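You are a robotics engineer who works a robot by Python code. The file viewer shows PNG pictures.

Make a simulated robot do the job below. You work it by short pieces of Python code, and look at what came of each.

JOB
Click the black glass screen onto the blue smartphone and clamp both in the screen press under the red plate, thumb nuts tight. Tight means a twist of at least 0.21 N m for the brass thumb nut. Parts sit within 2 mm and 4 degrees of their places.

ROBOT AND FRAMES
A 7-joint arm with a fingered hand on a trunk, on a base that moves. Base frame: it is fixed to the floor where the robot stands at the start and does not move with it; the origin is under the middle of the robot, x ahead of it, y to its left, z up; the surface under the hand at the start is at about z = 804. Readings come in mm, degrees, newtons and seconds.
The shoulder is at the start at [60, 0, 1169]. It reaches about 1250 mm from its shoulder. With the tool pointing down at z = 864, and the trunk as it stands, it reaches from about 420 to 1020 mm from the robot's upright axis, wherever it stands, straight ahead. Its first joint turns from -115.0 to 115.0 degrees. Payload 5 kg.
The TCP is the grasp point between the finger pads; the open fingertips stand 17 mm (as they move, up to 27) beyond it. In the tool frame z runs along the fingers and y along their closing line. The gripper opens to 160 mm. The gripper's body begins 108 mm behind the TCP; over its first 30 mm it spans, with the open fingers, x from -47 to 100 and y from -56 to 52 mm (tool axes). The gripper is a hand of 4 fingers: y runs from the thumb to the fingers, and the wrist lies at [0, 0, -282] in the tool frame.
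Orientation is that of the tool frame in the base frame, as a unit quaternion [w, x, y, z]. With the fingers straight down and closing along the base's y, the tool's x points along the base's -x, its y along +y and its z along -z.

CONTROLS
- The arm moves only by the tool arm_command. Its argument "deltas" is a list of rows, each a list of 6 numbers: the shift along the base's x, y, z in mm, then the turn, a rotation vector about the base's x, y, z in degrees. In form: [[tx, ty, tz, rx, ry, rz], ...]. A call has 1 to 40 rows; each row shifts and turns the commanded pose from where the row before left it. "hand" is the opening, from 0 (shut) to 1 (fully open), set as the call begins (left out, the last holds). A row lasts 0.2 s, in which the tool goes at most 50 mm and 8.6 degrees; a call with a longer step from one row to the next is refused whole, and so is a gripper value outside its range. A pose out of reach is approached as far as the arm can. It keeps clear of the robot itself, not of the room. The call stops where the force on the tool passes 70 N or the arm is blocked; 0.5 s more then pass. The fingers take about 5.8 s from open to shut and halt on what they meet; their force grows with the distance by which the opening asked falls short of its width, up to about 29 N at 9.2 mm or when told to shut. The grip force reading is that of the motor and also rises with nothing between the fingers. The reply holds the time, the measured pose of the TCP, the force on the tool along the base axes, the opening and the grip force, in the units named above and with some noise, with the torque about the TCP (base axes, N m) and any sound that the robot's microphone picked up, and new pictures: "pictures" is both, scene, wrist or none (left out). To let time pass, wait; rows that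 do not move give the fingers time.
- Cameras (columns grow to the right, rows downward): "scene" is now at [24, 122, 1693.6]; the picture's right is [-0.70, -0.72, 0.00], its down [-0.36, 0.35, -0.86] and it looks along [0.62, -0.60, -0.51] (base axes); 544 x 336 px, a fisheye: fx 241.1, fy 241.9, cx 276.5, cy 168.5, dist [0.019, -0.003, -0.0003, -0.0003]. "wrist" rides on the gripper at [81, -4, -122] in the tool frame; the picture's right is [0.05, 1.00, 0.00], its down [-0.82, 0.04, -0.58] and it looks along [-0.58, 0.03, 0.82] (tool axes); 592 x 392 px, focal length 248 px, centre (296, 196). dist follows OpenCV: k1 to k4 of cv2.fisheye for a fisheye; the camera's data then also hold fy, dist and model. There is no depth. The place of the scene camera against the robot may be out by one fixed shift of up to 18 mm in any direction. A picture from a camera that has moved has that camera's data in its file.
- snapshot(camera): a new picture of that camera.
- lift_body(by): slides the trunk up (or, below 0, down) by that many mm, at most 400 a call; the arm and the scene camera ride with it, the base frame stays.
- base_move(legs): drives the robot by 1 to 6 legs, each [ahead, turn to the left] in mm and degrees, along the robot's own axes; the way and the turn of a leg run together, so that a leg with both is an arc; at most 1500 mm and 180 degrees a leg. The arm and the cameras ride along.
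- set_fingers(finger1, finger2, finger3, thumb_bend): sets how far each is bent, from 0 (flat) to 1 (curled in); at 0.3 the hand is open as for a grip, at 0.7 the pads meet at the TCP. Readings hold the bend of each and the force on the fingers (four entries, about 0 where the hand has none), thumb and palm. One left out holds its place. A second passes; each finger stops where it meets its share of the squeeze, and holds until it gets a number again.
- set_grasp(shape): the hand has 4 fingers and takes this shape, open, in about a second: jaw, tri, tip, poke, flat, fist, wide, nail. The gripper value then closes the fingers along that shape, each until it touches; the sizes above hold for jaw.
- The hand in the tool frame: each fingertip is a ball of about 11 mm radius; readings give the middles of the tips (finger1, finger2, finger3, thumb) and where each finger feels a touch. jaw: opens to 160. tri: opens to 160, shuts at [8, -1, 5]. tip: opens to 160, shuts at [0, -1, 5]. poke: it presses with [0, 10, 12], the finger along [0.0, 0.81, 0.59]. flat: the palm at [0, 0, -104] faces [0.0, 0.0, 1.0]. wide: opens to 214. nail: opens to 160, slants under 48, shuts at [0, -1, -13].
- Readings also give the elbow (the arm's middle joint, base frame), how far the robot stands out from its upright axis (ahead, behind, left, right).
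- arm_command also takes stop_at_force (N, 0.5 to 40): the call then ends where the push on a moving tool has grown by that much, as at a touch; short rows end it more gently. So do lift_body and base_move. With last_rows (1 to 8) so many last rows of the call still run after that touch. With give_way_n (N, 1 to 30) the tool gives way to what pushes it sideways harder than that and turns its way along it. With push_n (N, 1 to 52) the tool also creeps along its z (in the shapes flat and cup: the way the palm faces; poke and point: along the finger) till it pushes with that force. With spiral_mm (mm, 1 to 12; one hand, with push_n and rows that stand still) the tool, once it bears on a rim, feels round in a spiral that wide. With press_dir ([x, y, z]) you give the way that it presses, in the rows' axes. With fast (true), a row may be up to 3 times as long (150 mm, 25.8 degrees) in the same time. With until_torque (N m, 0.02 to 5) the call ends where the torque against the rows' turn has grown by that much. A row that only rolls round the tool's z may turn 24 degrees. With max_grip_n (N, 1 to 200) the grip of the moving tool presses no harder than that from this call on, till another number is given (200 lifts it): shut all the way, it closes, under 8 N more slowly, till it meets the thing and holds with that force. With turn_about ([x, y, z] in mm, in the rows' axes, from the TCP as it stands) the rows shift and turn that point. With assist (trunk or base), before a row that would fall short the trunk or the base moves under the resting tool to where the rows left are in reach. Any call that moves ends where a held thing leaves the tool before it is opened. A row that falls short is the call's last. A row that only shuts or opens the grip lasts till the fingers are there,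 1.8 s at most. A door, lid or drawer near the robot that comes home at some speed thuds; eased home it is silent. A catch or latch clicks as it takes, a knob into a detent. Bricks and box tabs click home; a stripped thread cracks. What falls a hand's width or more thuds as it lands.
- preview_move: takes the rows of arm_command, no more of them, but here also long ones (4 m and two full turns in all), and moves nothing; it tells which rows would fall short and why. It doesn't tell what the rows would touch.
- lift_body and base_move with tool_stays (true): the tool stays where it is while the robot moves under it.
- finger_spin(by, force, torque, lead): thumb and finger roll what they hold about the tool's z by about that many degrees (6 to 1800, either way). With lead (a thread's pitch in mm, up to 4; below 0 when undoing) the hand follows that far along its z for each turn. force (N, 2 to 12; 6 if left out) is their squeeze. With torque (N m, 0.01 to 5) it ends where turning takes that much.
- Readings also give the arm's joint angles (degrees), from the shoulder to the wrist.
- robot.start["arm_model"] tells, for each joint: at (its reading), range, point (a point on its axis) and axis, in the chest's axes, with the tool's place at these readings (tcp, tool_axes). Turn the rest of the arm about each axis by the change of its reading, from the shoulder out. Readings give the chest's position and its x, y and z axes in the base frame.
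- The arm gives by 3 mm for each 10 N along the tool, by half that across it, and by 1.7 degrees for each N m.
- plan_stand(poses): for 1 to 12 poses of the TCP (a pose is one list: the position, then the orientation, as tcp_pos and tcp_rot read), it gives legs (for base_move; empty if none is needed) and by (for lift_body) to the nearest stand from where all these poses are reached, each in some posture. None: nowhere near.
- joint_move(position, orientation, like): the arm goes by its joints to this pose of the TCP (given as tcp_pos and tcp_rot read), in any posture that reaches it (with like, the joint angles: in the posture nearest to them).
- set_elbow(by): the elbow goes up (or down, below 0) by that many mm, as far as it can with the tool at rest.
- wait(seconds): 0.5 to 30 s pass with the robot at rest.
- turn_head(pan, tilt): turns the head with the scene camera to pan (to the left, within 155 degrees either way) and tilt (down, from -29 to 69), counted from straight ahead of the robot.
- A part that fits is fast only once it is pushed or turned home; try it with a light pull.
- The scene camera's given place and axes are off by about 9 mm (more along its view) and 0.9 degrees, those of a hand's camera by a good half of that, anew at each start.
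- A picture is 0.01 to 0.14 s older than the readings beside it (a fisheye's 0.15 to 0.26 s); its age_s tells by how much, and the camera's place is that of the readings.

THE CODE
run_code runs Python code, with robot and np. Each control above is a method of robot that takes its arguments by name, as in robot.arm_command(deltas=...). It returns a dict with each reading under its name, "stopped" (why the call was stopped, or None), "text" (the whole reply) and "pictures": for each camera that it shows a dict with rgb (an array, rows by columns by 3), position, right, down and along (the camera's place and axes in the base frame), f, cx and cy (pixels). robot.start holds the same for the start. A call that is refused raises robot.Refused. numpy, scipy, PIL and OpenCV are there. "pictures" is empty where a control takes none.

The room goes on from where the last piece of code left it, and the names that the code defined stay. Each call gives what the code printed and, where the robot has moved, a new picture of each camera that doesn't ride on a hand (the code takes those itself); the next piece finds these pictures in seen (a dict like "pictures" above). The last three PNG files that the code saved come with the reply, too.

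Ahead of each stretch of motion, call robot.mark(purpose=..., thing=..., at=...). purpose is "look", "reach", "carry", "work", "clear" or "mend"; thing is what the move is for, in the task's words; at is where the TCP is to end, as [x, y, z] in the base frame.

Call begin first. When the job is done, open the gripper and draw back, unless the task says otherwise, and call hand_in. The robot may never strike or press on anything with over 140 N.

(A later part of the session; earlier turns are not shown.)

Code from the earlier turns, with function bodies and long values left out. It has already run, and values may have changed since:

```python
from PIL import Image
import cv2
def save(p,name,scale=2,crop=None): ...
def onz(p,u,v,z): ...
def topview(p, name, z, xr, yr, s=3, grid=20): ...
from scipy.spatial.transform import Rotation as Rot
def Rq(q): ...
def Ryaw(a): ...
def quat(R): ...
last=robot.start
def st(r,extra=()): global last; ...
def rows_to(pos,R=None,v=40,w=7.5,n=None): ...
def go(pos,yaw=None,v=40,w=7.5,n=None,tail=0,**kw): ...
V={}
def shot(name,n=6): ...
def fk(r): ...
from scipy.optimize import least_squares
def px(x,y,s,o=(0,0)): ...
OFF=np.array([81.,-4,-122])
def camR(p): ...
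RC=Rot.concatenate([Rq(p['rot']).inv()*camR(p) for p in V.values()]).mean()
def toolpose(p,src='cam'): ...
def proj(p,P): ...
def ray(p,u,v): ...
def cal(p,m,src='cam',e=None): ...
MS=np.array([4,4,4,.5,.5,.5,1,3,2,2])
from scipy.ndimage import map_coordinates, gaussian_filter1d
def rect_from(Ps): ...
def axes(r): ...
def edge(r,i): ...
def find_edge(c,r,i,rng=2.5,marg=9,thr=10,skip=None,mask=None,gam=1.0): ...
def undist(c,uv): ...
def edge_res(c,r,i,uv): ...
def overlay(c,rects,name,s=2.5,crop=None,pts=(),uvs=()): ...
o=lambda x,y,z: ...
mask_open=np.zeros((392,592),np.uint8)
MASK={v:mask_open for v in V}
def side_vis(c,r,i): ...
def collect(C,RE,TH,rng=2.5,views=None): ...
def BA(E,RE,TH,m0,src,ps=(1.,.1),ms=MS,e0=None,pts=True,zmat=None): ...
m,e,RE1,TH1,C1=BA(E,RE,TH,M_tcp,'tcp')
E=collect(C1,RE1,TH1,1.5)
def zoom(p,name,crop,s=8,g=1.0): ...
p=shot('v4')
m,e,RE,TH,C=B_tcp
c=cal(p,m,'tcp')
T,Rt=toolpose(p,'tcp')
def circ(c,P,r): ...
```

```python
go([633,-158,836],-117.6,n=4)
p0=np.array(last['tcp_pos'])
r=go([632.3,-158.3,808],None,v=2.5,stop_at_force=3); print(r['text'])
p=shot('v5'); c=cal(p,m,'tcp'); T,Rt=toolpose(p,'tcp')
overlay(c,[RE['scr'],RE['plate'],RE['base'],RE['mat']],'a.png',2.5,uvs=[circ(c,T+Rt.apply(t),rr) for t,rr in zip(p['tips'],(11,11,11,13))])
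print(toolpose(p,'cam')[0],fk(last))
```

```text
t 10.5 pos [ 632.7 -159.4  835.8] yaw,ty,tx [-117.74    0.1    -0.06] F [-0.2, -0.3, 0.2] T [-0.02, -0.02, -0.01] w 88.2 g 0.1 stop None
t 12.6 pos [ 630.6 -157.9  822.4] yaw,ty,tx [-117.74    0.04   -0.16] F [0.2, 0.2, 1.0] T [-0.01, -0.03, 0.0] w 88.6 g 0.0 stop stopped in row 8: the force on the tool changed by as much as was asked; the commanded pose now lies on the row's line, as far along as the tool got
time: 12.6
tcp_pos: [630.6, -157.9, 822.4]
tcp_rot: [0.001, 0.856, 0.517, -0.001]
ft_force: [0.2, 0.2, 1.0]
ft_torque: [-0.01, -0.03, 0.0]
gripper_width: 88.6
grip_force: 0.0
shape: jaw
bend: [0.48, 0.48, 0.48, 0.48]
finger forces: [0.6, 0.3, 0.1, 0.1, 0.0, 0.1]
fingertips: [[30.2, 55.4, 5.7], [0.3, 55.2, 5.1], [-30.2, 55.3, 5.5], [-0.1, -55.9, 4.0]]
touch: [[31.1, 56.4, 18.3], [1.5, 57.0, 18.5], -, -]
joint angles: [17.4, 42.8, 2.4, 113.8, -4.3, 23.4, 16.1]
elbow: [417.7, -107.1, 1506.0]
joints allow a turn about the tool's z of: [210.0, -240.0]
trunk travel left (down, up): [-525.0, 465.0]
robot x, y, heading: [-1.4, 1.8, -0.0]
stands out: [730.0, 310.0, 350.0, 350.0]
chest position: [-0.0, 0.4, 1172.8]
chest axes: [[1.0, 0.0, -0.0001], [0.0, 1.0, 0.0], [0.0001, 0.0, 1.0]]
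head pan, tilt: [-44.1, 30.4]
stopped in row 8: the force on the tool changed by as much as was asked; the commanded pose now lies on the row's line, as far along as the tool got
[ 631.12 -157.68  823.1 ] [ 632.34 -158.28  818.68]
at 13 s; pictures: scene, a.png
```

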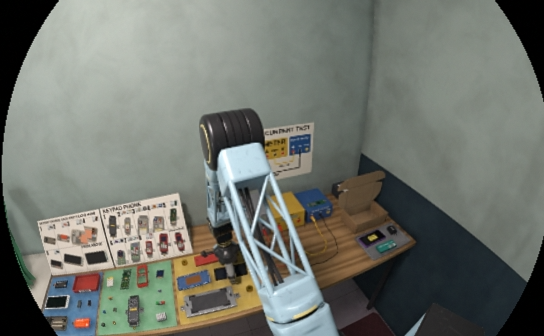

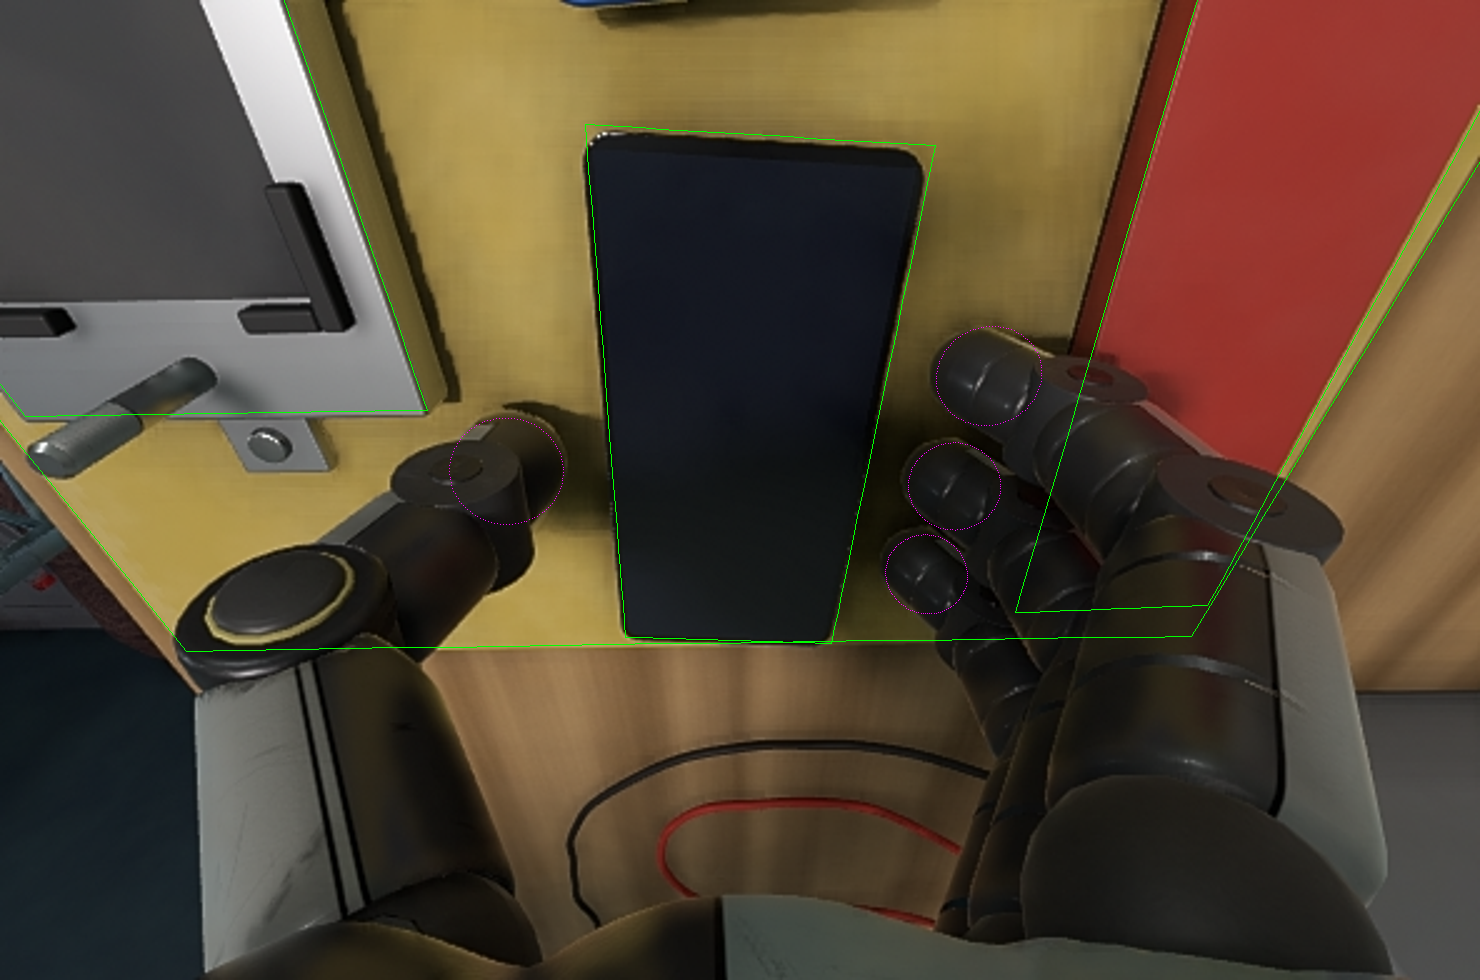

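```python
mk=np.zeros((392,592),np.uint8)
cv2.fillPoly(mk,[np.array([(66,392),(64,240),(95,215),(128,210),(152,185),(180,165),(205,156),(232,170),(232,200),(215,240),(175,280),(175,392)]),np.array([(370,392),(380,280),(346,240),(346,210),(358,175),(366,135),(395,124),(465,142),(545,200),(565,392)])],1)
MASK['v4']=mk; MASK['v5']=mk
m,e,RE,TH,C=B_tcp; RE={k:v.copy() for k,v in RE.items() if k!='ph'}; TH={'plate':8.,'scr':2.,'base':None}
C=dict(C); C['v4']=cal(V['v4'],m,'tcp'); C['v5']=cal(V['v5'],m,'tcp')
E=collect(C,RE,TH,4)
m,e,RE,TH,C=BA(E,RE,TH,m,'tcp',e0=e)
E=collect(C,RE,TH,1.5)
for src in ('tcp','cam'):
    globals()['B_'+src]=BA(E,RE,TH,m,src,zmat=(804,.5))
```

```text
off v0 plate 1 True 100 0.54 1.26
   off v1 plate 1 True 85 0.56 1.32
   off v2 base 3 False 26 0.56 0.21
   off v2 plate 1 True 102 2.39 1.29
   off v3 base 3 False 29 -0.32 0.49
   off v3 plate 3 False 6 0.36 0.4
   off v4 mat 3 False 71 -1.33 1.58
   off v4 base 1 False 65 0.71 1.18
   off v5 scr 0 False 116 0.27 0.3
tcp cost 1581.8 m [ 7.37 -0.22 -0.04  0.04  0.24 -0.08  0.33  0.56 -0.29 -0.36] sd [1.31 0.8  4.   0.22 0.18 0.26 0.53 0.11 0.23 0.95]
   v0 [ 0.33 -0.48 -0.63  0.06  0.04  0.03]
   v1 [-0.56  0.98  0.48 -0.1  -0.02  0.01]
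   v2 [ 0.82  0.03 -0.21 -0.16 -0.13 -0.04]
   v3 [-0.73 -1.02  0.63 -0.01  0.06  0.06]
   v4 [-0.64  0.46 -0.36  0.06  0.07  0.02]
   v5 [ 0.78  0.04  0.1   0.15 -0.01 -0.08]
   mat [647.78 -71.3  795.57  66.31 342.12 358.09] None [0.78 0.95 4.14 0.31]
   or [700.3   -1.84 811.16  69.37  68.    40.01] None [0.81 0.98 4.15 0.35]
   base [565.65   2.63 809.04  66.47 208.03  97.51] None [0.79 0.67 4.13 0.31]
   plate [ 752.05 -158.93  809.98   68.51  206.9    57.26] 10.74737906669847 [1.23 1.63 4.14 0.32]
   scr [ 632.28 -157.25  806.31   62.27  145.94   68.22] 1.1439621394413855 [1.05 1.25 4.14 0.31]
   pad [565.81   2.48 809.98  66.32 149.72  71.52] None [0.79 0.66 4.12 0.32]
   off v2 base 3 False 26 0.55 0.21
   off v3 base 3 False 29 -0.37 0.54
   off v4 base 1 False 51 0.69 0.89
tcp cost 489.0 m [ 6.58 -0.72 -7.54  0.08  0.3  -0.03 -0.08  0.33 -0.25 -0.56] sd [1.3  0.79 1.13 0.22 0.18 0.26 0.52 0.1  0.22 0.95]
   v0 [ 0.25 -0.41 -0.77  0.08  0.01  0.03]
   v1 [-0.45  0.78  0.52 -0.05  0.01  0.01]
   v2 [ 0.8  -0.13 -0.23 -0.12 -0.1  -0.03]
   v3 [-0.75 -0.98  0.73 -0.02  0.08  0.03]
   v4 [-0.68  0.54 -0.14  0.07  0.05  0.03]
   v5 [ 0.82  0.19  0.36  0.1  -0.01 -0.05]
   mat [647.52 -71.49 803.88  66.3  343.02 358.85] None [0.78 0.94 0.5  0.31]
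   or [700.05  -1.79 819.72  69.29  68.12  40.  ] None [0.8  0.97 0.74 0.35]
   base [565.35   2.68 817.25  66.44 208.41  97.87] None [0.78 0.66 0.55 0.31]
   plate [ 751.99 -159.25  818.01   68.51  207.3    57.65] 10.910648628381205 [1.22 1.62 0.65 0.31]
   scr [ 631.84 -157.36  814.65   62.28  146.08   68.26] 1.0442658664535613 [1.05 1.24 0.61 0.31]
   pad [565.49   2.58 818.4   66.28 149.82  71.61] None [0.78 0.66 0.54 0.32]
   off v2 base 3 False 26 0.55 0.21
   off v3 base 3 False 29 -0.38 0.54
   off v4 base 1 False 51 0.7 0.9
cam cost 487.4 m [ 6.35 -1.93 -6.13  0.07  0.27  0.06 -0.21  0.33 -0.27 -0.67] sd [1.3  0.79 1.14 0.22 0.18 0.26 0.52 0.1  0.22 0.95]
   v0 [-0.15 -0.27 -0.02  0.05  0.05  0.  ]
   v1 [ 0.07  0.14  0.97 -0.08  0.02  0.1 ]
   v2 [ 0.58 -0.51 -1.79 -0.04 -0.13 -0.04]
   v3 [-0.71  0.9   0.56  0.05  0.06  0.05]
   v4 [-0.32 -0.32  0.04  0.02  0.03 -0.06]
   v5 [ 0.53  0.06  0.62 -0.03  0.01 -0.05]
   mat [646.65 -70.96 803.9   66.23 342.46 358.36] None [0.78 0.94 0.5  0.31]
   or [699.19  -1.49 819.68  69.22  68.03  39.95] None [0.8  0.97 0.74 0.35]
   base [564.67   3.14 817.28  66.38 208.07  97.73] None [0.78 0.66 0.55 0.31]
   plate [ 750.86 -158.71  818.07   68.43  206.93   57.51] 10.918937782081981 [1.22 1.62 0.65 0.31]
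   scr [ 630.91 -156.74  814.58   62.22  145.85   68.19] 1.0237351961406913 [1.05 1.24 0.61 0.31]
   pad [564.82   3.04 818.43  66.2  149.61  71.51] None [0.78 0.66 0.54 0.32]
at 13 s; pictures: none, as the robot has not moved
```

```python
m,e,RE,TH,C=B_tcp
X=['finger forces','fingertips','touch']
r=st(robot.arm_command(deltas=[[0]*6]*2,hand=0,max_grip_n=12),X)
p=shot('g1'); save(p,'a.png',2.5)
```

```text
t 14.6 pos [ 631.5 -159.1  823.5] yaw,ty,tx [-117.58    0.26   -0.02] F [-0.1, -0.1, 1.2] T [0.01, 0.13, 0.03] w 62.8 g 12.0 stop None
    finger forces [2.8, 3.2, 3.2, 0.0, 9.9, 0.0]
    fingertips [[30.4, 42.2, 5.7], [-0.2, 42.0, 5.2], [-31.0, 41.3, 6.2], [-0.5, -44.1, 4.1]]
    touch [[29.5, 33.2, 8.1], [-0.3, 32.7, 9.2], [-30.4, 33.3, 9.1], [0.2, -34.5, 8.6]]
at 15 s; pictures: scene, a.png
```

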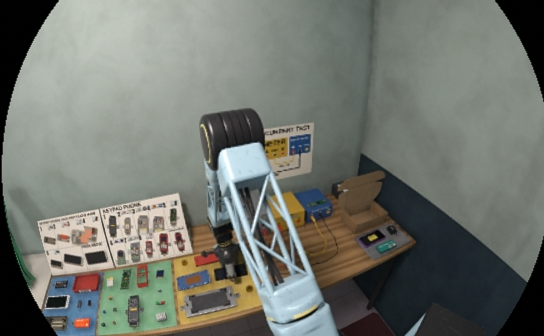

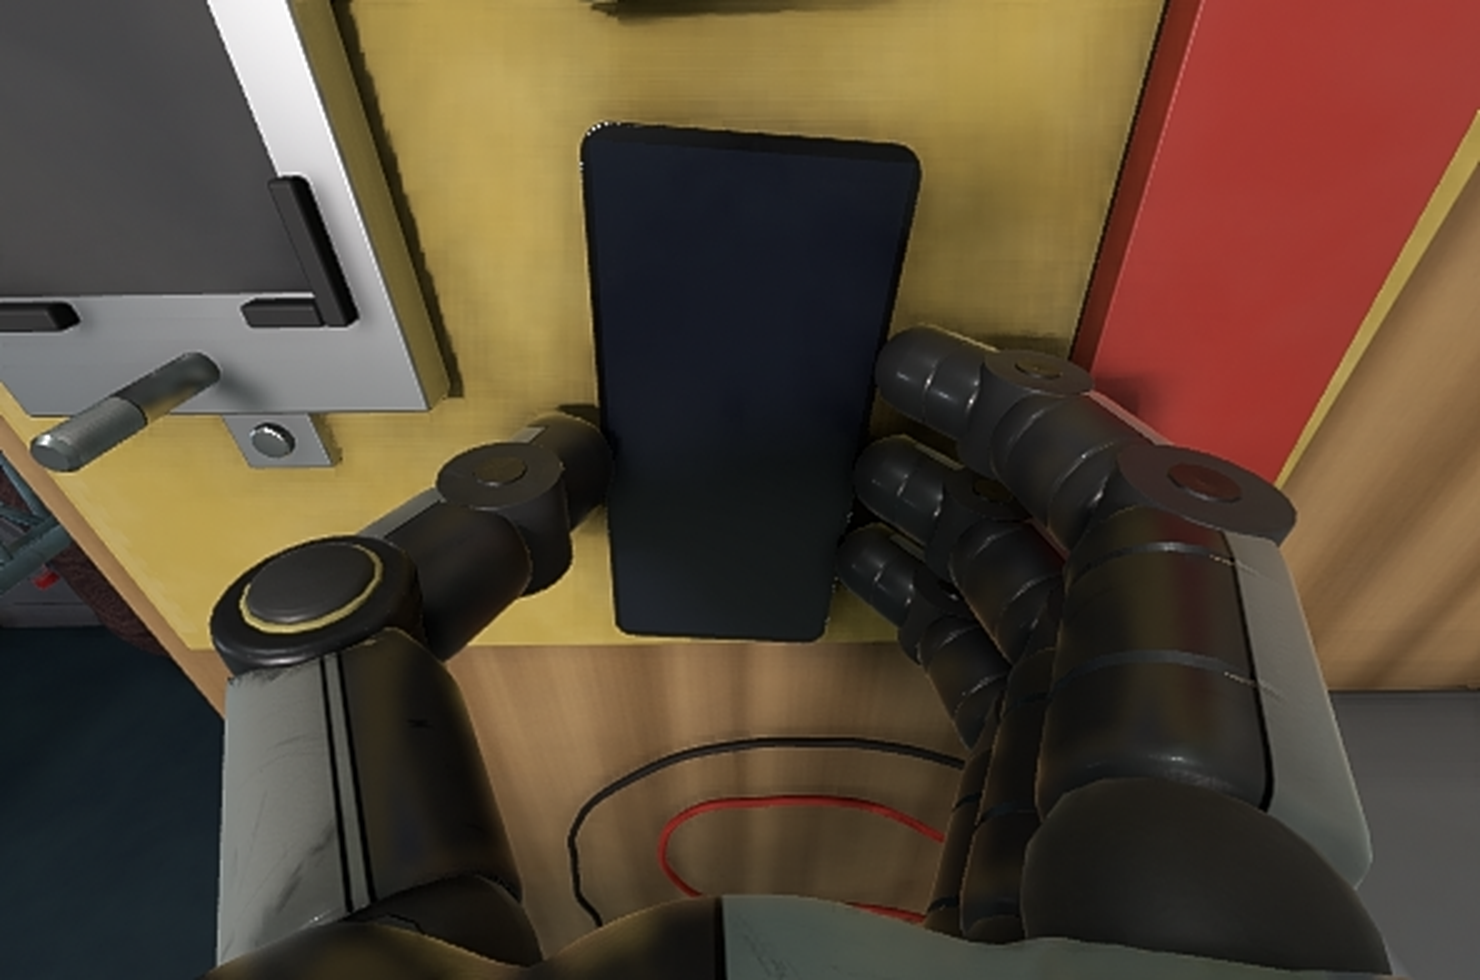

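```python
robot.mark(purpose='carry',thing='black glass screen',at=[700,-2,832])
r=st(robot.arm_command(deltas=[[0,0,3,0,0,0],[0,0,6,0,0,0],[0,0,8,0,0,0],[1,2,10,0,0,0],[3,7,10,0,0,.5]]),X)
p=shot('g2'); save(p,'a.png',2)
if r['stopped'] is None and r['gripper_width']>55:
    go([698,-6,860],-110.7,n=8,tail=2); print([last.get(k) for k in X])
    p=shot('g3'); save(p,'b.png',2.5)
```

```text
t 15.9 pos [ 636.3 -150.7  858.1] yaw,ty,tx [-117.33    0.1    -0.06] F [0.5, -0.2, -0.8] T [0.0, -0.02, 0.0] w 50.1 g 11.9 stop None
    finger forces [3.2, 3.0, 3.2, 0.1, 9.7, 0.0]
    fingertips [[29.4, 35.2, 6.0], [-0.4, 35.5, 6.2], [-29.9, 34.7, 6.4], [-0.8, -37.3, 3.9]]
    touch [[30.5, 27.3, 8.3], [0.7, 26.5, 7.5], [-29.2, 27.0, 8.3], [-4.6, -40.5, 17.4]]
at 16 s; pictures: scene, a.png
```

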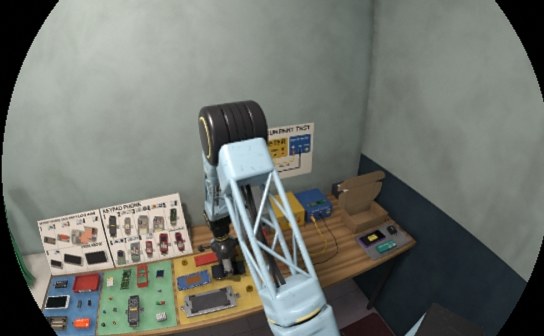

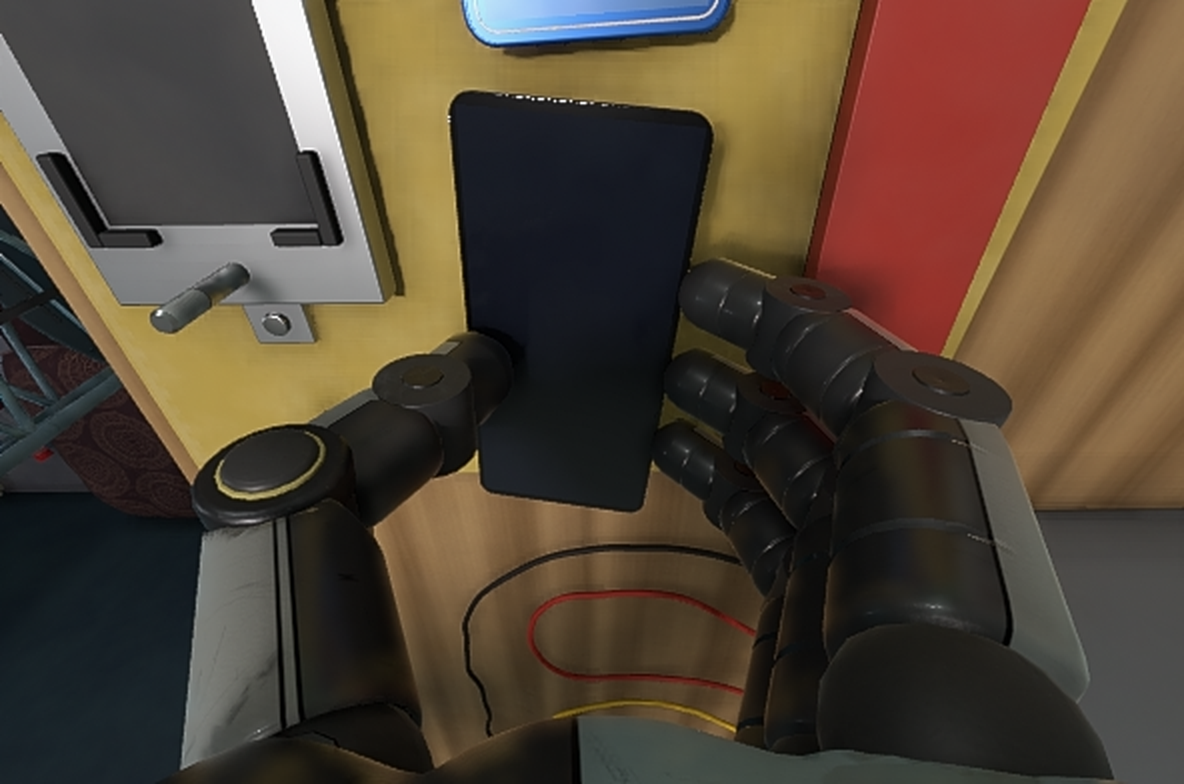

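```python
def toolcam(p,m):
    M=(RC*Rot.from_rotvec(m[3:6],degrees=True)).as_matrix(); q=dict(p)
    q.update(position=OFF+m[:3],right=M[:,0],down=M[:,1],along=M[:,2],cx=295.5+m[8],cy=195.5+m[9],f=p['f']*(1+m[6]/100),k1=m[7]/100); return q
def incam(c,pose):
    # camera expressed in the frame of an object whose pose (xyz, rotvec) is given in c's frame
    Ri=Rot.from_rotvec(pose[3:6],degrees=True).inv(); q=dict(c); q['position']=Ri.apply(c['position']-pose[:3])
    for k in('right','down','along'): q[k]=Ri.apply(c[k])
    return q
def fit_pose(c,pose,L,W,skips={},rngs=(6,3,1.5),name=None,marg=9,edges=range(4),prior=None,thr=7):
    r=np.array([0,0,0,0,L,W],float); pose=np.array(pose,float); p0=pose.copy()
    for rng in rngs:
        ci=incam(c,pose); Es=[(i,find_edge(ci,r,i,rng,marg,thr=thr,skip=skips.get(i))) for i in edges]; Es=[x for x in Es if len(x[1])>3]
        def res(x):
            ci=incam(c,x); return np.concatenate([edge_res(ci,r,i,uv) for i,uv in Es]+([(x-p0)*np.array(prior)] if prior is not None else []))
        f=least_squares(res,pose,loss='soft_l1',f_scale=.4); pose=f.x
    print('pose',pose,'rms',np.sqrt(np.mean(f.fun**2)).round(2),[(i,len(u)) for i,u in Es])
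    if name: overlay(incam(c,pose),[r],name,2.5,uvs=[u for _,u in Es])
    return pose
L,W=RE['scr'][4:6]
sk={0:lambda t:(t>-35)&(t<22),1:lambda t:(t>-50)&(t<45)}
ps5=fit_pose(toolcam(V['v5'],m),[0,0,8,0,0,0],L,W,sk)
ps1=fit_pose(toolcam(V['g1'],m),[1,-1,8.5,0,0,0],L,W,sk)
ps2=fit_pose(toolcam(V['g2'],m),[1,-7,13,-8,0,0],L,W,sk)
st(robot.wait(seconds=0.5),X)
p=shot('g2b'); ps3=fit_pose(toolcam(p,m),ps2,L,W,sk,name='a.png')
```

```text
pose [ 0.64  0.24  7.91  0.28  0.13 -0.04] rms 0.17 [(0, 88), (1, 41), (2, 100), (3, 58)]
pose [ 1.79 -1.11  8.43 -0.09  0.13  0.6 ] rms 0.18 [(0, 89), (1, 41), (2, 100), (3, 58)]
pose [ 2.23 -7.27 12.5  -7.04 -0.13  0.85] rms 0.43 [(0, 86), (1, 41), (2, 77), (3, 58)]
t 16.4 pos [ 636.2 -150.8  857.9] yaw,ty,tx [-117.33    0.1    -0.06] F [0.6, -0.2, 0.4] T [0.0, -0.01, -0.02] w 50.1 g 11.8 stop None
    finger forces [3.2, 3.0, 3.2, 0.0, 9.6, 0.0]
    fingertips [[29.4, 35.2, 6.0], [-0.4, 35.5, 6.2], [-29.9, 34.7, 6.4], [-0.8, -37.3, 3.9]]
    touch [[30.8, 26.6, 8.1], [0.2, 27.0, 8.2], [-30.1, 27.5, 7.4], [-4.5, -41.9, 17.6]]
pose [ 2.24 -7.26 12.49 -7.03 -0.13  0.83] rms 0.44 [(0, 86), (1, 41), (2, 79), (3, 58)]
at 16 s; pictures: scene, a.png
```

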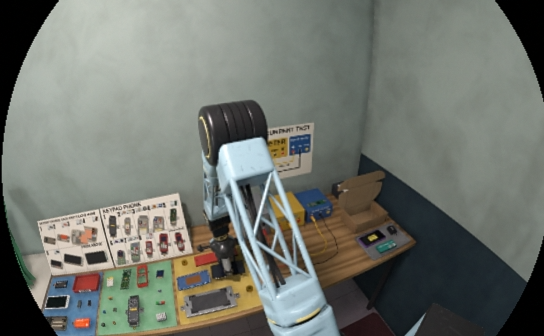

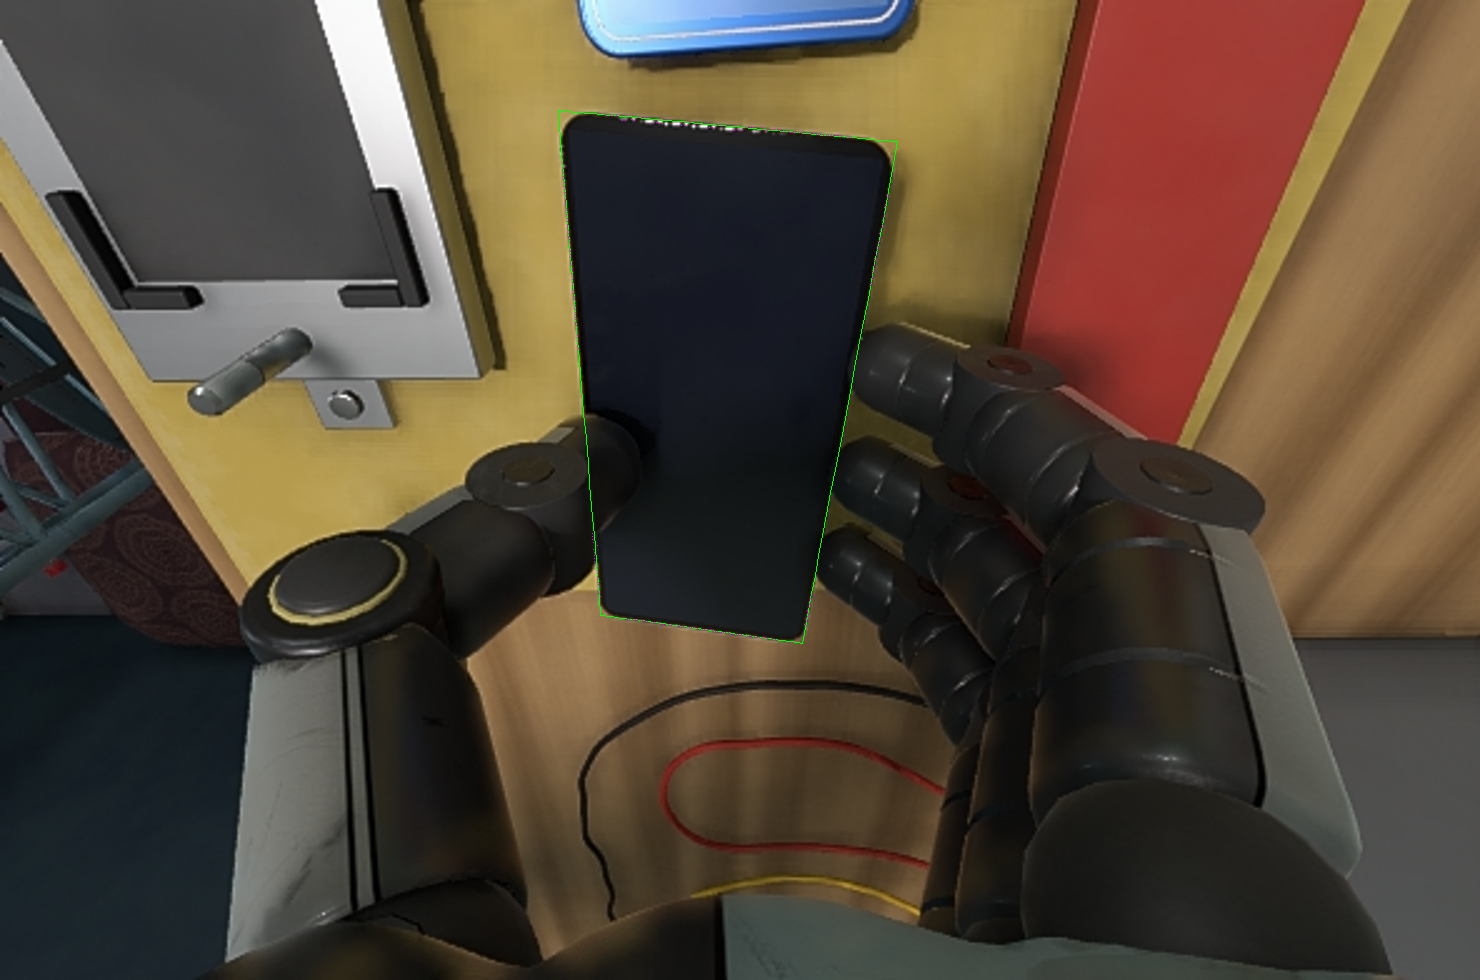

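```python
def tool_for(pos,yaw,ps):
    Rt=Ryaw(yaw)*Rot.from_rotvec(ps[3:],degrees=True).inv(); return np.array(pos,float)-Rt.apply(ps[:3]),Rt
ps=ps3; a_,b_=axes(RE['or'])
T,Rt=tool_for(np.r_[RE['or'][:2],848]-75*a_,RE['or'][3]-180,ps)
go(T,Rt,n=6); print([last.get(k) for k in X])
p=shot('g3'); ps=fit_pose(toolcam(p,m),ps,L,W,sk,rngs=(2,1.5))
c=cal(p,m,'tcp'); PH=np.r_[RE['or'][:2],817,RE['or'][3],150,72]
overlay(c,[RE['or'],RE['plate'],RE['base'],RE['mat'],RE['pad'],PH],'a.png',2.5); zoom(p,'b.png',(200,0,400,110),7,.8)
```

```text
t 18.1 pos [678.8 -75.7 860.6] yaw,ty,tx [-110.05    6.23    2.5 ] F [-0.8, -0.1, -0.7] T [0.0, -0.01, 0.03] w 50.1 g 12.2 stop None
[[3.2, 2.9, 3.3, 0.1, 9.6, 0.0], [[29.4, 35.2, 6.0], [-0.4, 35.5, 6.2], [-29.9, 34.7, 6.4], [-0.8, -37.3, 3.9]], [[30.5, 26.9, 8.5], [0.0, 26.6, 7.7], [-30.4, 27.2, 7.9], [-4.6, -41.3, 17.9]]]
pose [ 2.33 -7.27 12.45 -7.35 -0.15  0.77] rms 0.32 [(0, 87), (1, 41), (2, 86), (3, 58)]
at 18 s; pictures: scene, a.png, b.png
```

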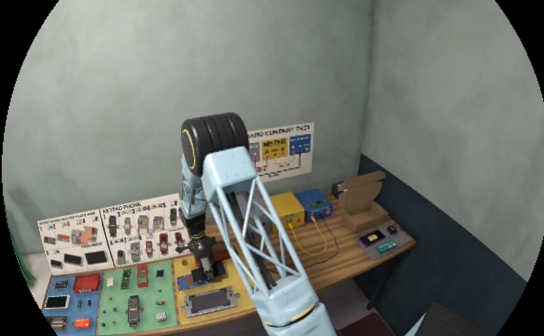

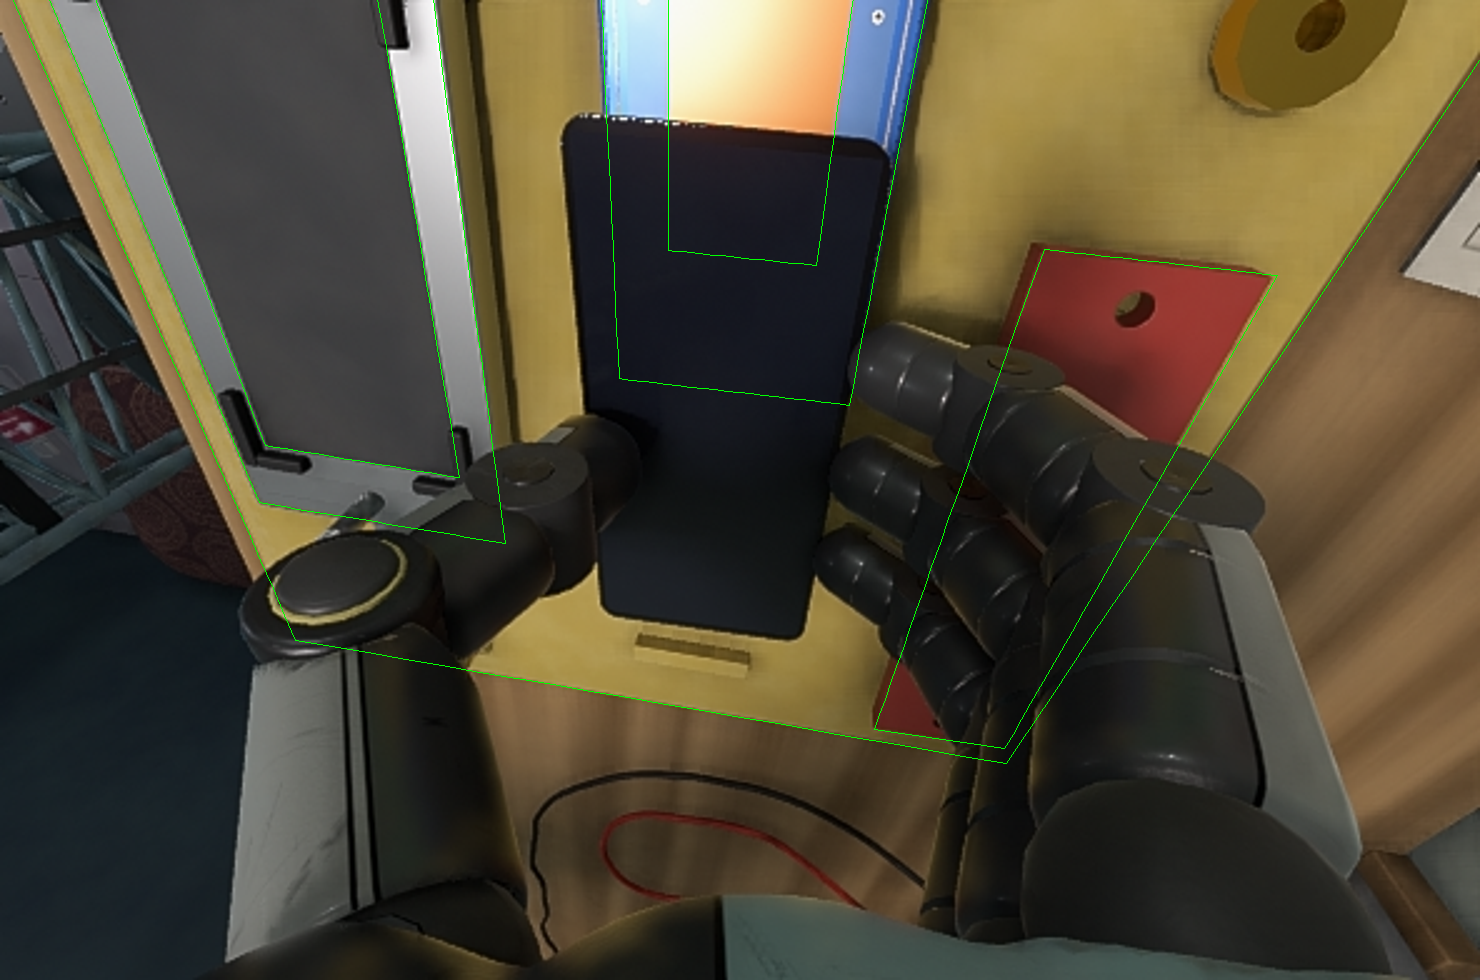

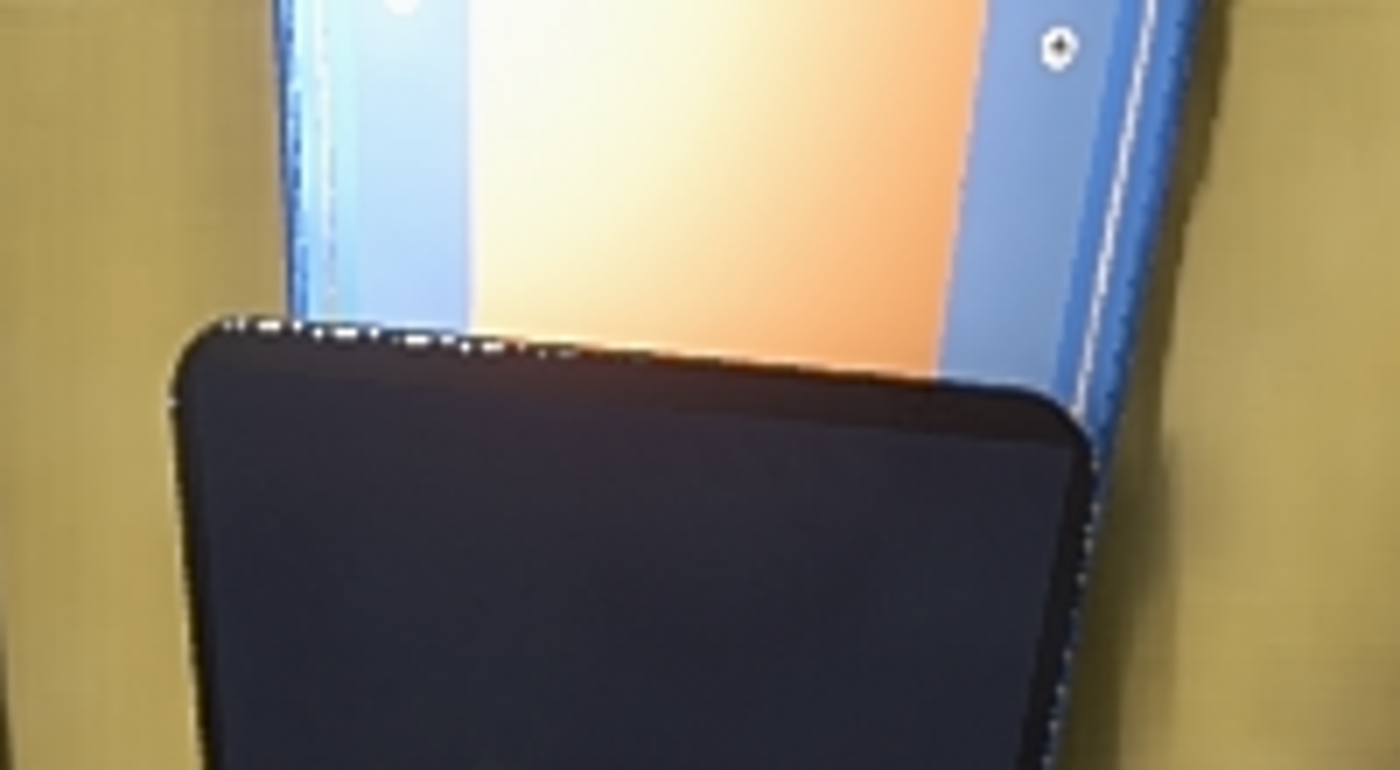

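```python
def profile(c,r,i,z,ds,marg=12,trange=None):
    rr=np.array(r,float); rr[2]=z; mm,d,h,n=edge(rr,i); ts=np.linspace(*(trange or (-h+marg,h-marg)),120)
    uv=proj(c,mm+ts[:,None,None]*d+ds[None,:,None]*n)
    ok=np.all(np.isfinite(uv[...,0])&(uv[...,0]>0)&(uv[...,0]<591)&(uv[...,1]>0)&(uv[...,1]<391),1)
    if ok.sum()<5: return None
    uv=uv[ok]; return np.stack([map_coordinates(c['rgbf'][...,k],[uv[...,1],uv[...,0]],order=1) for k in range(3)],-1).mean(0)
ds=np.arange(-6,3.01,.1)
for v in ('v0','v1','v2','v3'):
    o=[]
    for i in range(4):
        pr=profile(C[v],PH,i,819.5,ds)
        if pr is None: o.append(None); continue
        g=pr[:,0]; j=10+np.argmax(g[10:42]); bl=pr[:,2]-pr[:,0]; k=np.argmin(np.gradient(bl)[40:])+40
        o.append((round(ds[j],1),round(ds[k],1)))
    print(v,o)
def locate(v,mask,keys,rngs=(3,1.5),e0=None,ps_=(1.,.1)):
    MASK[v]=mask; ee=np.zeros(6) if e0 is None else e0; R={k:RE[k] for k in keys}
    for rng in rngs:
        E=collect({v:cal(V[v],m,'tcp',ee)},R,TH,rng)
        def res(x):
            c=cal(V[v],m,'tcp',x); r=[x[:3]/ps_[0],x[3:]/ps_[1]]
            for _,k,i,low,uv in E:
                rr=R[k].copy()
                if low: rr[2]-=TH[k]
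                d=edge_res(c,rr,i,uv); d=np.sign(d)*np.sqrt(.5*(np.sqrt(1+d*d/.25)-1)); r.append(d/np.sqrt(.09+len(d)*.01))
            return np.concatenate(r)
        f=least_squares(res,ee); ee=f.x
    print('locate',v,ee,'cost',round(2*f.cost,1),[(k,i,len(u)) for _,k,i,_,u in E]); C[v]=cal(V[v],m,'tcp',ee); e[v]=ee
    T,Rt=toolpose(V[v],'tcp'); return T+ee[:3],Rot.from_rotvec(ee[3:],degrees=True)*Rt
def held(T,Rt,ps,ref):
    P=T+Rt.apply(ps[:3]); R=Rt*Rot.from_rotvec(ps[3:],degrees=True); a,b=axes(ref); d=P-ref[:3]
    rv=(R*Ryaw(ref[3]-180).inv()).as_rotvec(degrees=True)
    print('held at',P,'along,across,up',np.array([d@a,d@b,d[2]]),'rot about a,b,z',np.array([rv@a,rv@b,rv[2]])); return P,R
mk2=np.zeros((392,592),np.uint8)
cv2.fillPoly(mk2,[np.array([(85,392),(88,230),(145,205),(182,178),(220,162),(218,40),(364,48),(352,125),(430,135),(520,195),(560,392)])],1)
T,Rt=locate('g3',mk2,['mat','or','base','pad','plate']); held(T,Rt,ps,RE['or'])
T,Rt=tool_for(np.r_[RE['or'][:2],832],RE['or'][3]-180,ps)
rows=rows_to(T-e['g3'][:3],Rt,n=1)[0]
r=st(robot.arm_command(deltas=[[x*f for x in rows] for f in (.15,.25,.25,.18,.1,.05,.02)]),X)
p=shot('g4'); ps=fit_pose(toolcam(p,m),ps,L,W,sk,rngs=(1.5,1.5))
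T,Rt=locate('g4',mk2,['mat','base','pad','plate']); held(T,Rt,ps,RE['or'])
overlay(C['g4'],[RE['plate'],RE['base'],RE['mat'],RE['pad'],PH],'a.png',2.5); zoom(p,'b.png',(200,0,400,110),7,.8)
```

```text
v0 [(np.float64(-3.4), np.float64(0.7)), (np.float64(-3.4), np.float64(1.3)), (np.float64(-3.3), np.float64(0.7)), (np.float64(-3.4), np.float64(0.3))]
v1 [(np.float64(-3.4), np.float64(0.9)), (np.float64(-3.5), np.float64(1.1)), (np.float64(-3.4), np.float64(0.2)), (np.float64(-3.5), np.float64(0.7))]
v2 [(np.float64(-3.5), np.float64(0.2)), (np.float64(-3.5), np.float64(0.2)), (np.float64(-3.5), np.float64(-0.1)), (np.float64(-3.4), np.float64(0.4))]
v3 [(np.float64(-3.4), np.float64(0.3)), (np.float64(-3.6), np.float64(-0.1)), None, (np.float64(-3.5), np.float64(0.1))]
locate g3 [ 0.29  0.97  0.85 -0.02 -0.11 -0.05] cost 134.0 [('mat', 0, 115), ('mat', 1, 170), ('or', 0, 36), ('or', 1, 32), ('base', 1, 145), ('base', 3, 21), ('pad', 0, 119), ('pad', 1, 130), ('pad', 3, 22), ('plate', 0, 36), ('plate', 1, 20), ('plate', 2, 67)]
held at [671.77 -69.54 849.93] along,across,up [-73.36  -2.49  30.2 ] rot about a,b,z [-0.75  0.05 -0.02]
t 19.9 pos [708.8  -6.7 843.8] yaw,ty,tx [-110.19    6.97    2.97] F [-0.3, -0.7, -0.2] T [0.01, -0.03, 0.02] w 49.1 g 12.5 stop None
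    finger forces [3.0, 2.8, 3.1, 0.0, 9.2, 0.1]
    fingertips [[29.4, 35.2, 6.0], [-0.4, 35.5, 6.2], [-30.6, 35.1, 6.8], [-0.8, -37.3, 3.9]]
    touch [[29.9, 27.0, 8.7], [0.8, 27.5, 9.1], [-29.8, 26.7, 8.7], [-4.6, -40.9, 18.1]]
pose [ 2.32 -7.09 12.73 -6.77  0.31  0.74] rms 0.28 [(0, 86), (1, 41), (2, 91), (3, 58)]
locate g4 [ 0.32 -0.45 -0.08  0.06 -0.    0.08] cost 73.3 [('mat', 0, 87), ('mat', 1, 147), ('mat', 2, 235), ('base', 1, 132), ('pad', 0, 35), ('pad', 1, 85), ('pad', 2, 27)]
held at [701.76  -1.91 832.06] along,across,up [ 0.49  1.64 12.33] rot about a,b,z [0.83 0.7  0.01]
at 20 s; pictures: scene, a.png, b.png
```

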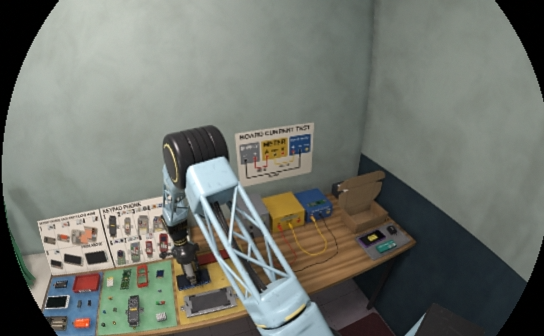

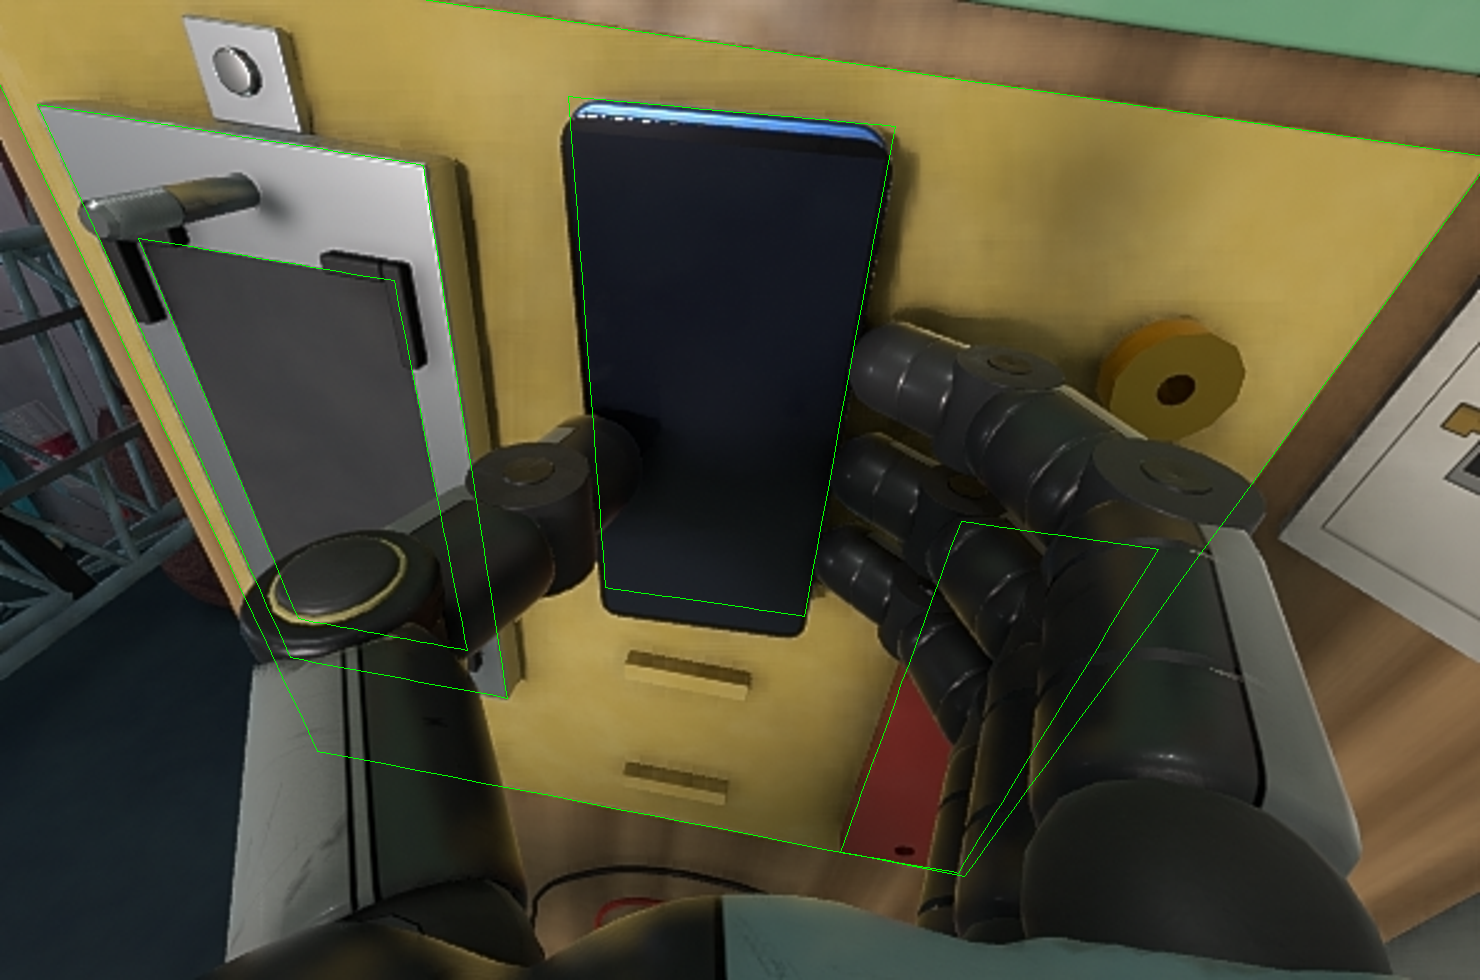

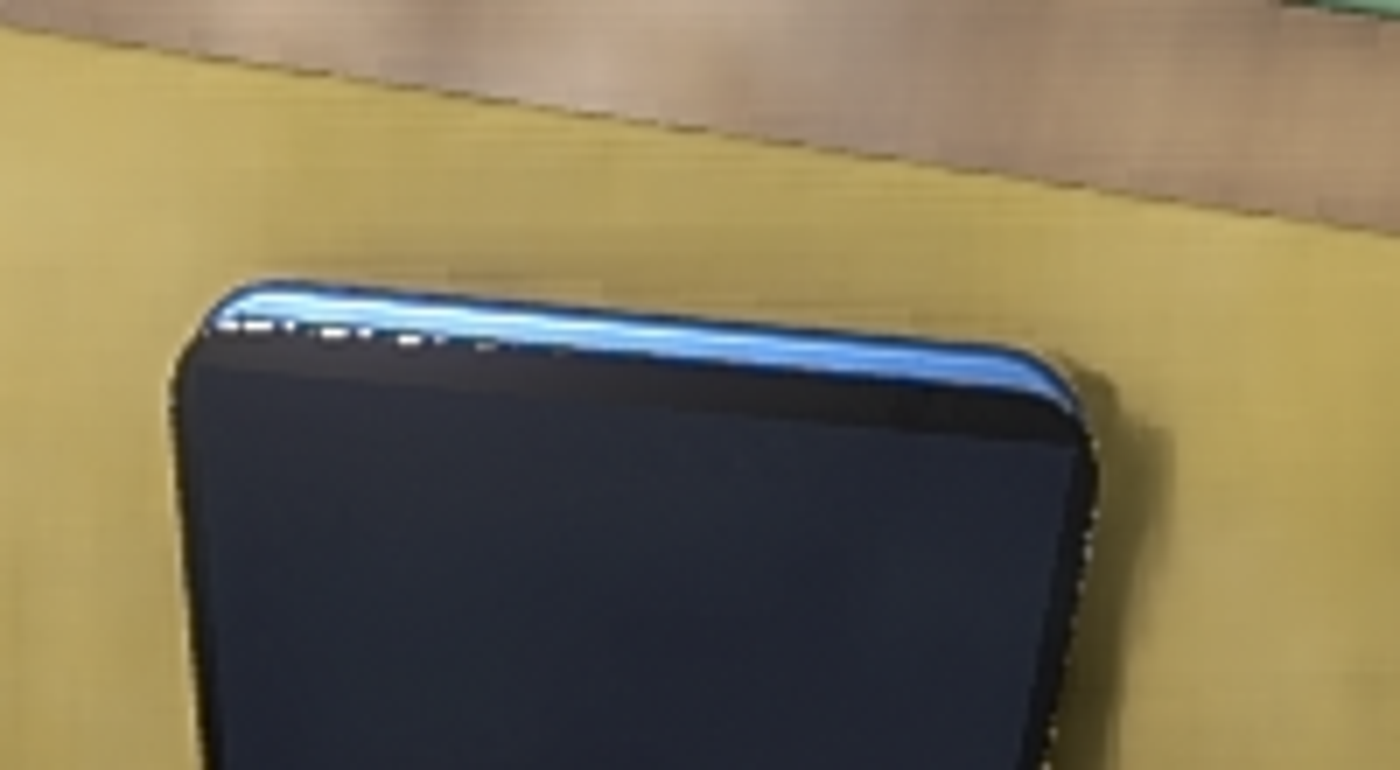

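```python
def nudge(al,ac,up,ref,rot=(0,0,0),n=3,**kw):
    a,b=axes(ref); d=al*a+ac*b+[0,0,up]; rv=rot[0]*a+rot[1]*b+[0,0,rot[2]]
    return st(robot.arm_command(deltas=[list(map(float,np.r_[d,rv]/n))]*n,**kw),X)
r=nudge(-.4,-1.4,-5,RE['or'],(-.5,-.3,0),n=3,stop_at_force=2)
def check(v,keys=('mat','base','pad')):
    global ps
    p=shot(v); ps=fit_pose(toolcam(p,m),ps,L,W,sk,rngs=(1.5,1.5))
    T,Rt=locate(v,mk2,keys); held(T,Rt,ps,RE['or'])
    overlay(C[v],[RE['plate'],RE['base'],RE['mat'],RE['pad'],PH],'a.png',2.5); zoom(p,'b.png',(200,20,400,150),7,.8)
check('g5')
```

```text
t 20.8 pos [707.7  -7.8 839.2] yaw,ty,tx [-110.07    6.68    2.75] F [-0.1, -0.5, -0.7] T [0.02, -0.01, 0.01] w 49.1 g 11.8 stop None
    finger forces [2.9, 3.0, 3.1, 0.1, 9.2, 0.0]
    fingertips [[29.4, 35.2, 6.0], [-0.4, 35.5, 6.2], [-30.6, 35.1, 6.8], [-0.8, -37.3, 3.9]]
    touch [[29.4, 26.5, 9.3], [-0.6, 26.7, 8.8], [-30.0, 26.4, 9.2], [-3.5, -40.9, 18.5]]
pose [ 2.37 -7.08 12.69 -6.66  0.29  0.76] rms 0.26 [(0, 86), (1, 41), (2, 88), (3, 58)]
locate g5 [ 0.13 -0.74 -0.28 -0.08 -0.08 -0.02] cost 75.3 [('mat', 0, 81), ('mat', 1, 135), ('mat', 2, 209), ('base', 1, 140), ('pad', 0, 34), ('pad', 1, 89), ('pad', 2, 29)]
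held at [700.57  -3.33 827.22] along,across,up [-1.25  1.03  7.5 ] rot about a,b,z [ 0.46  0.48 -0.01]
at 21 s; pictures: scene, a.png, b.png
```

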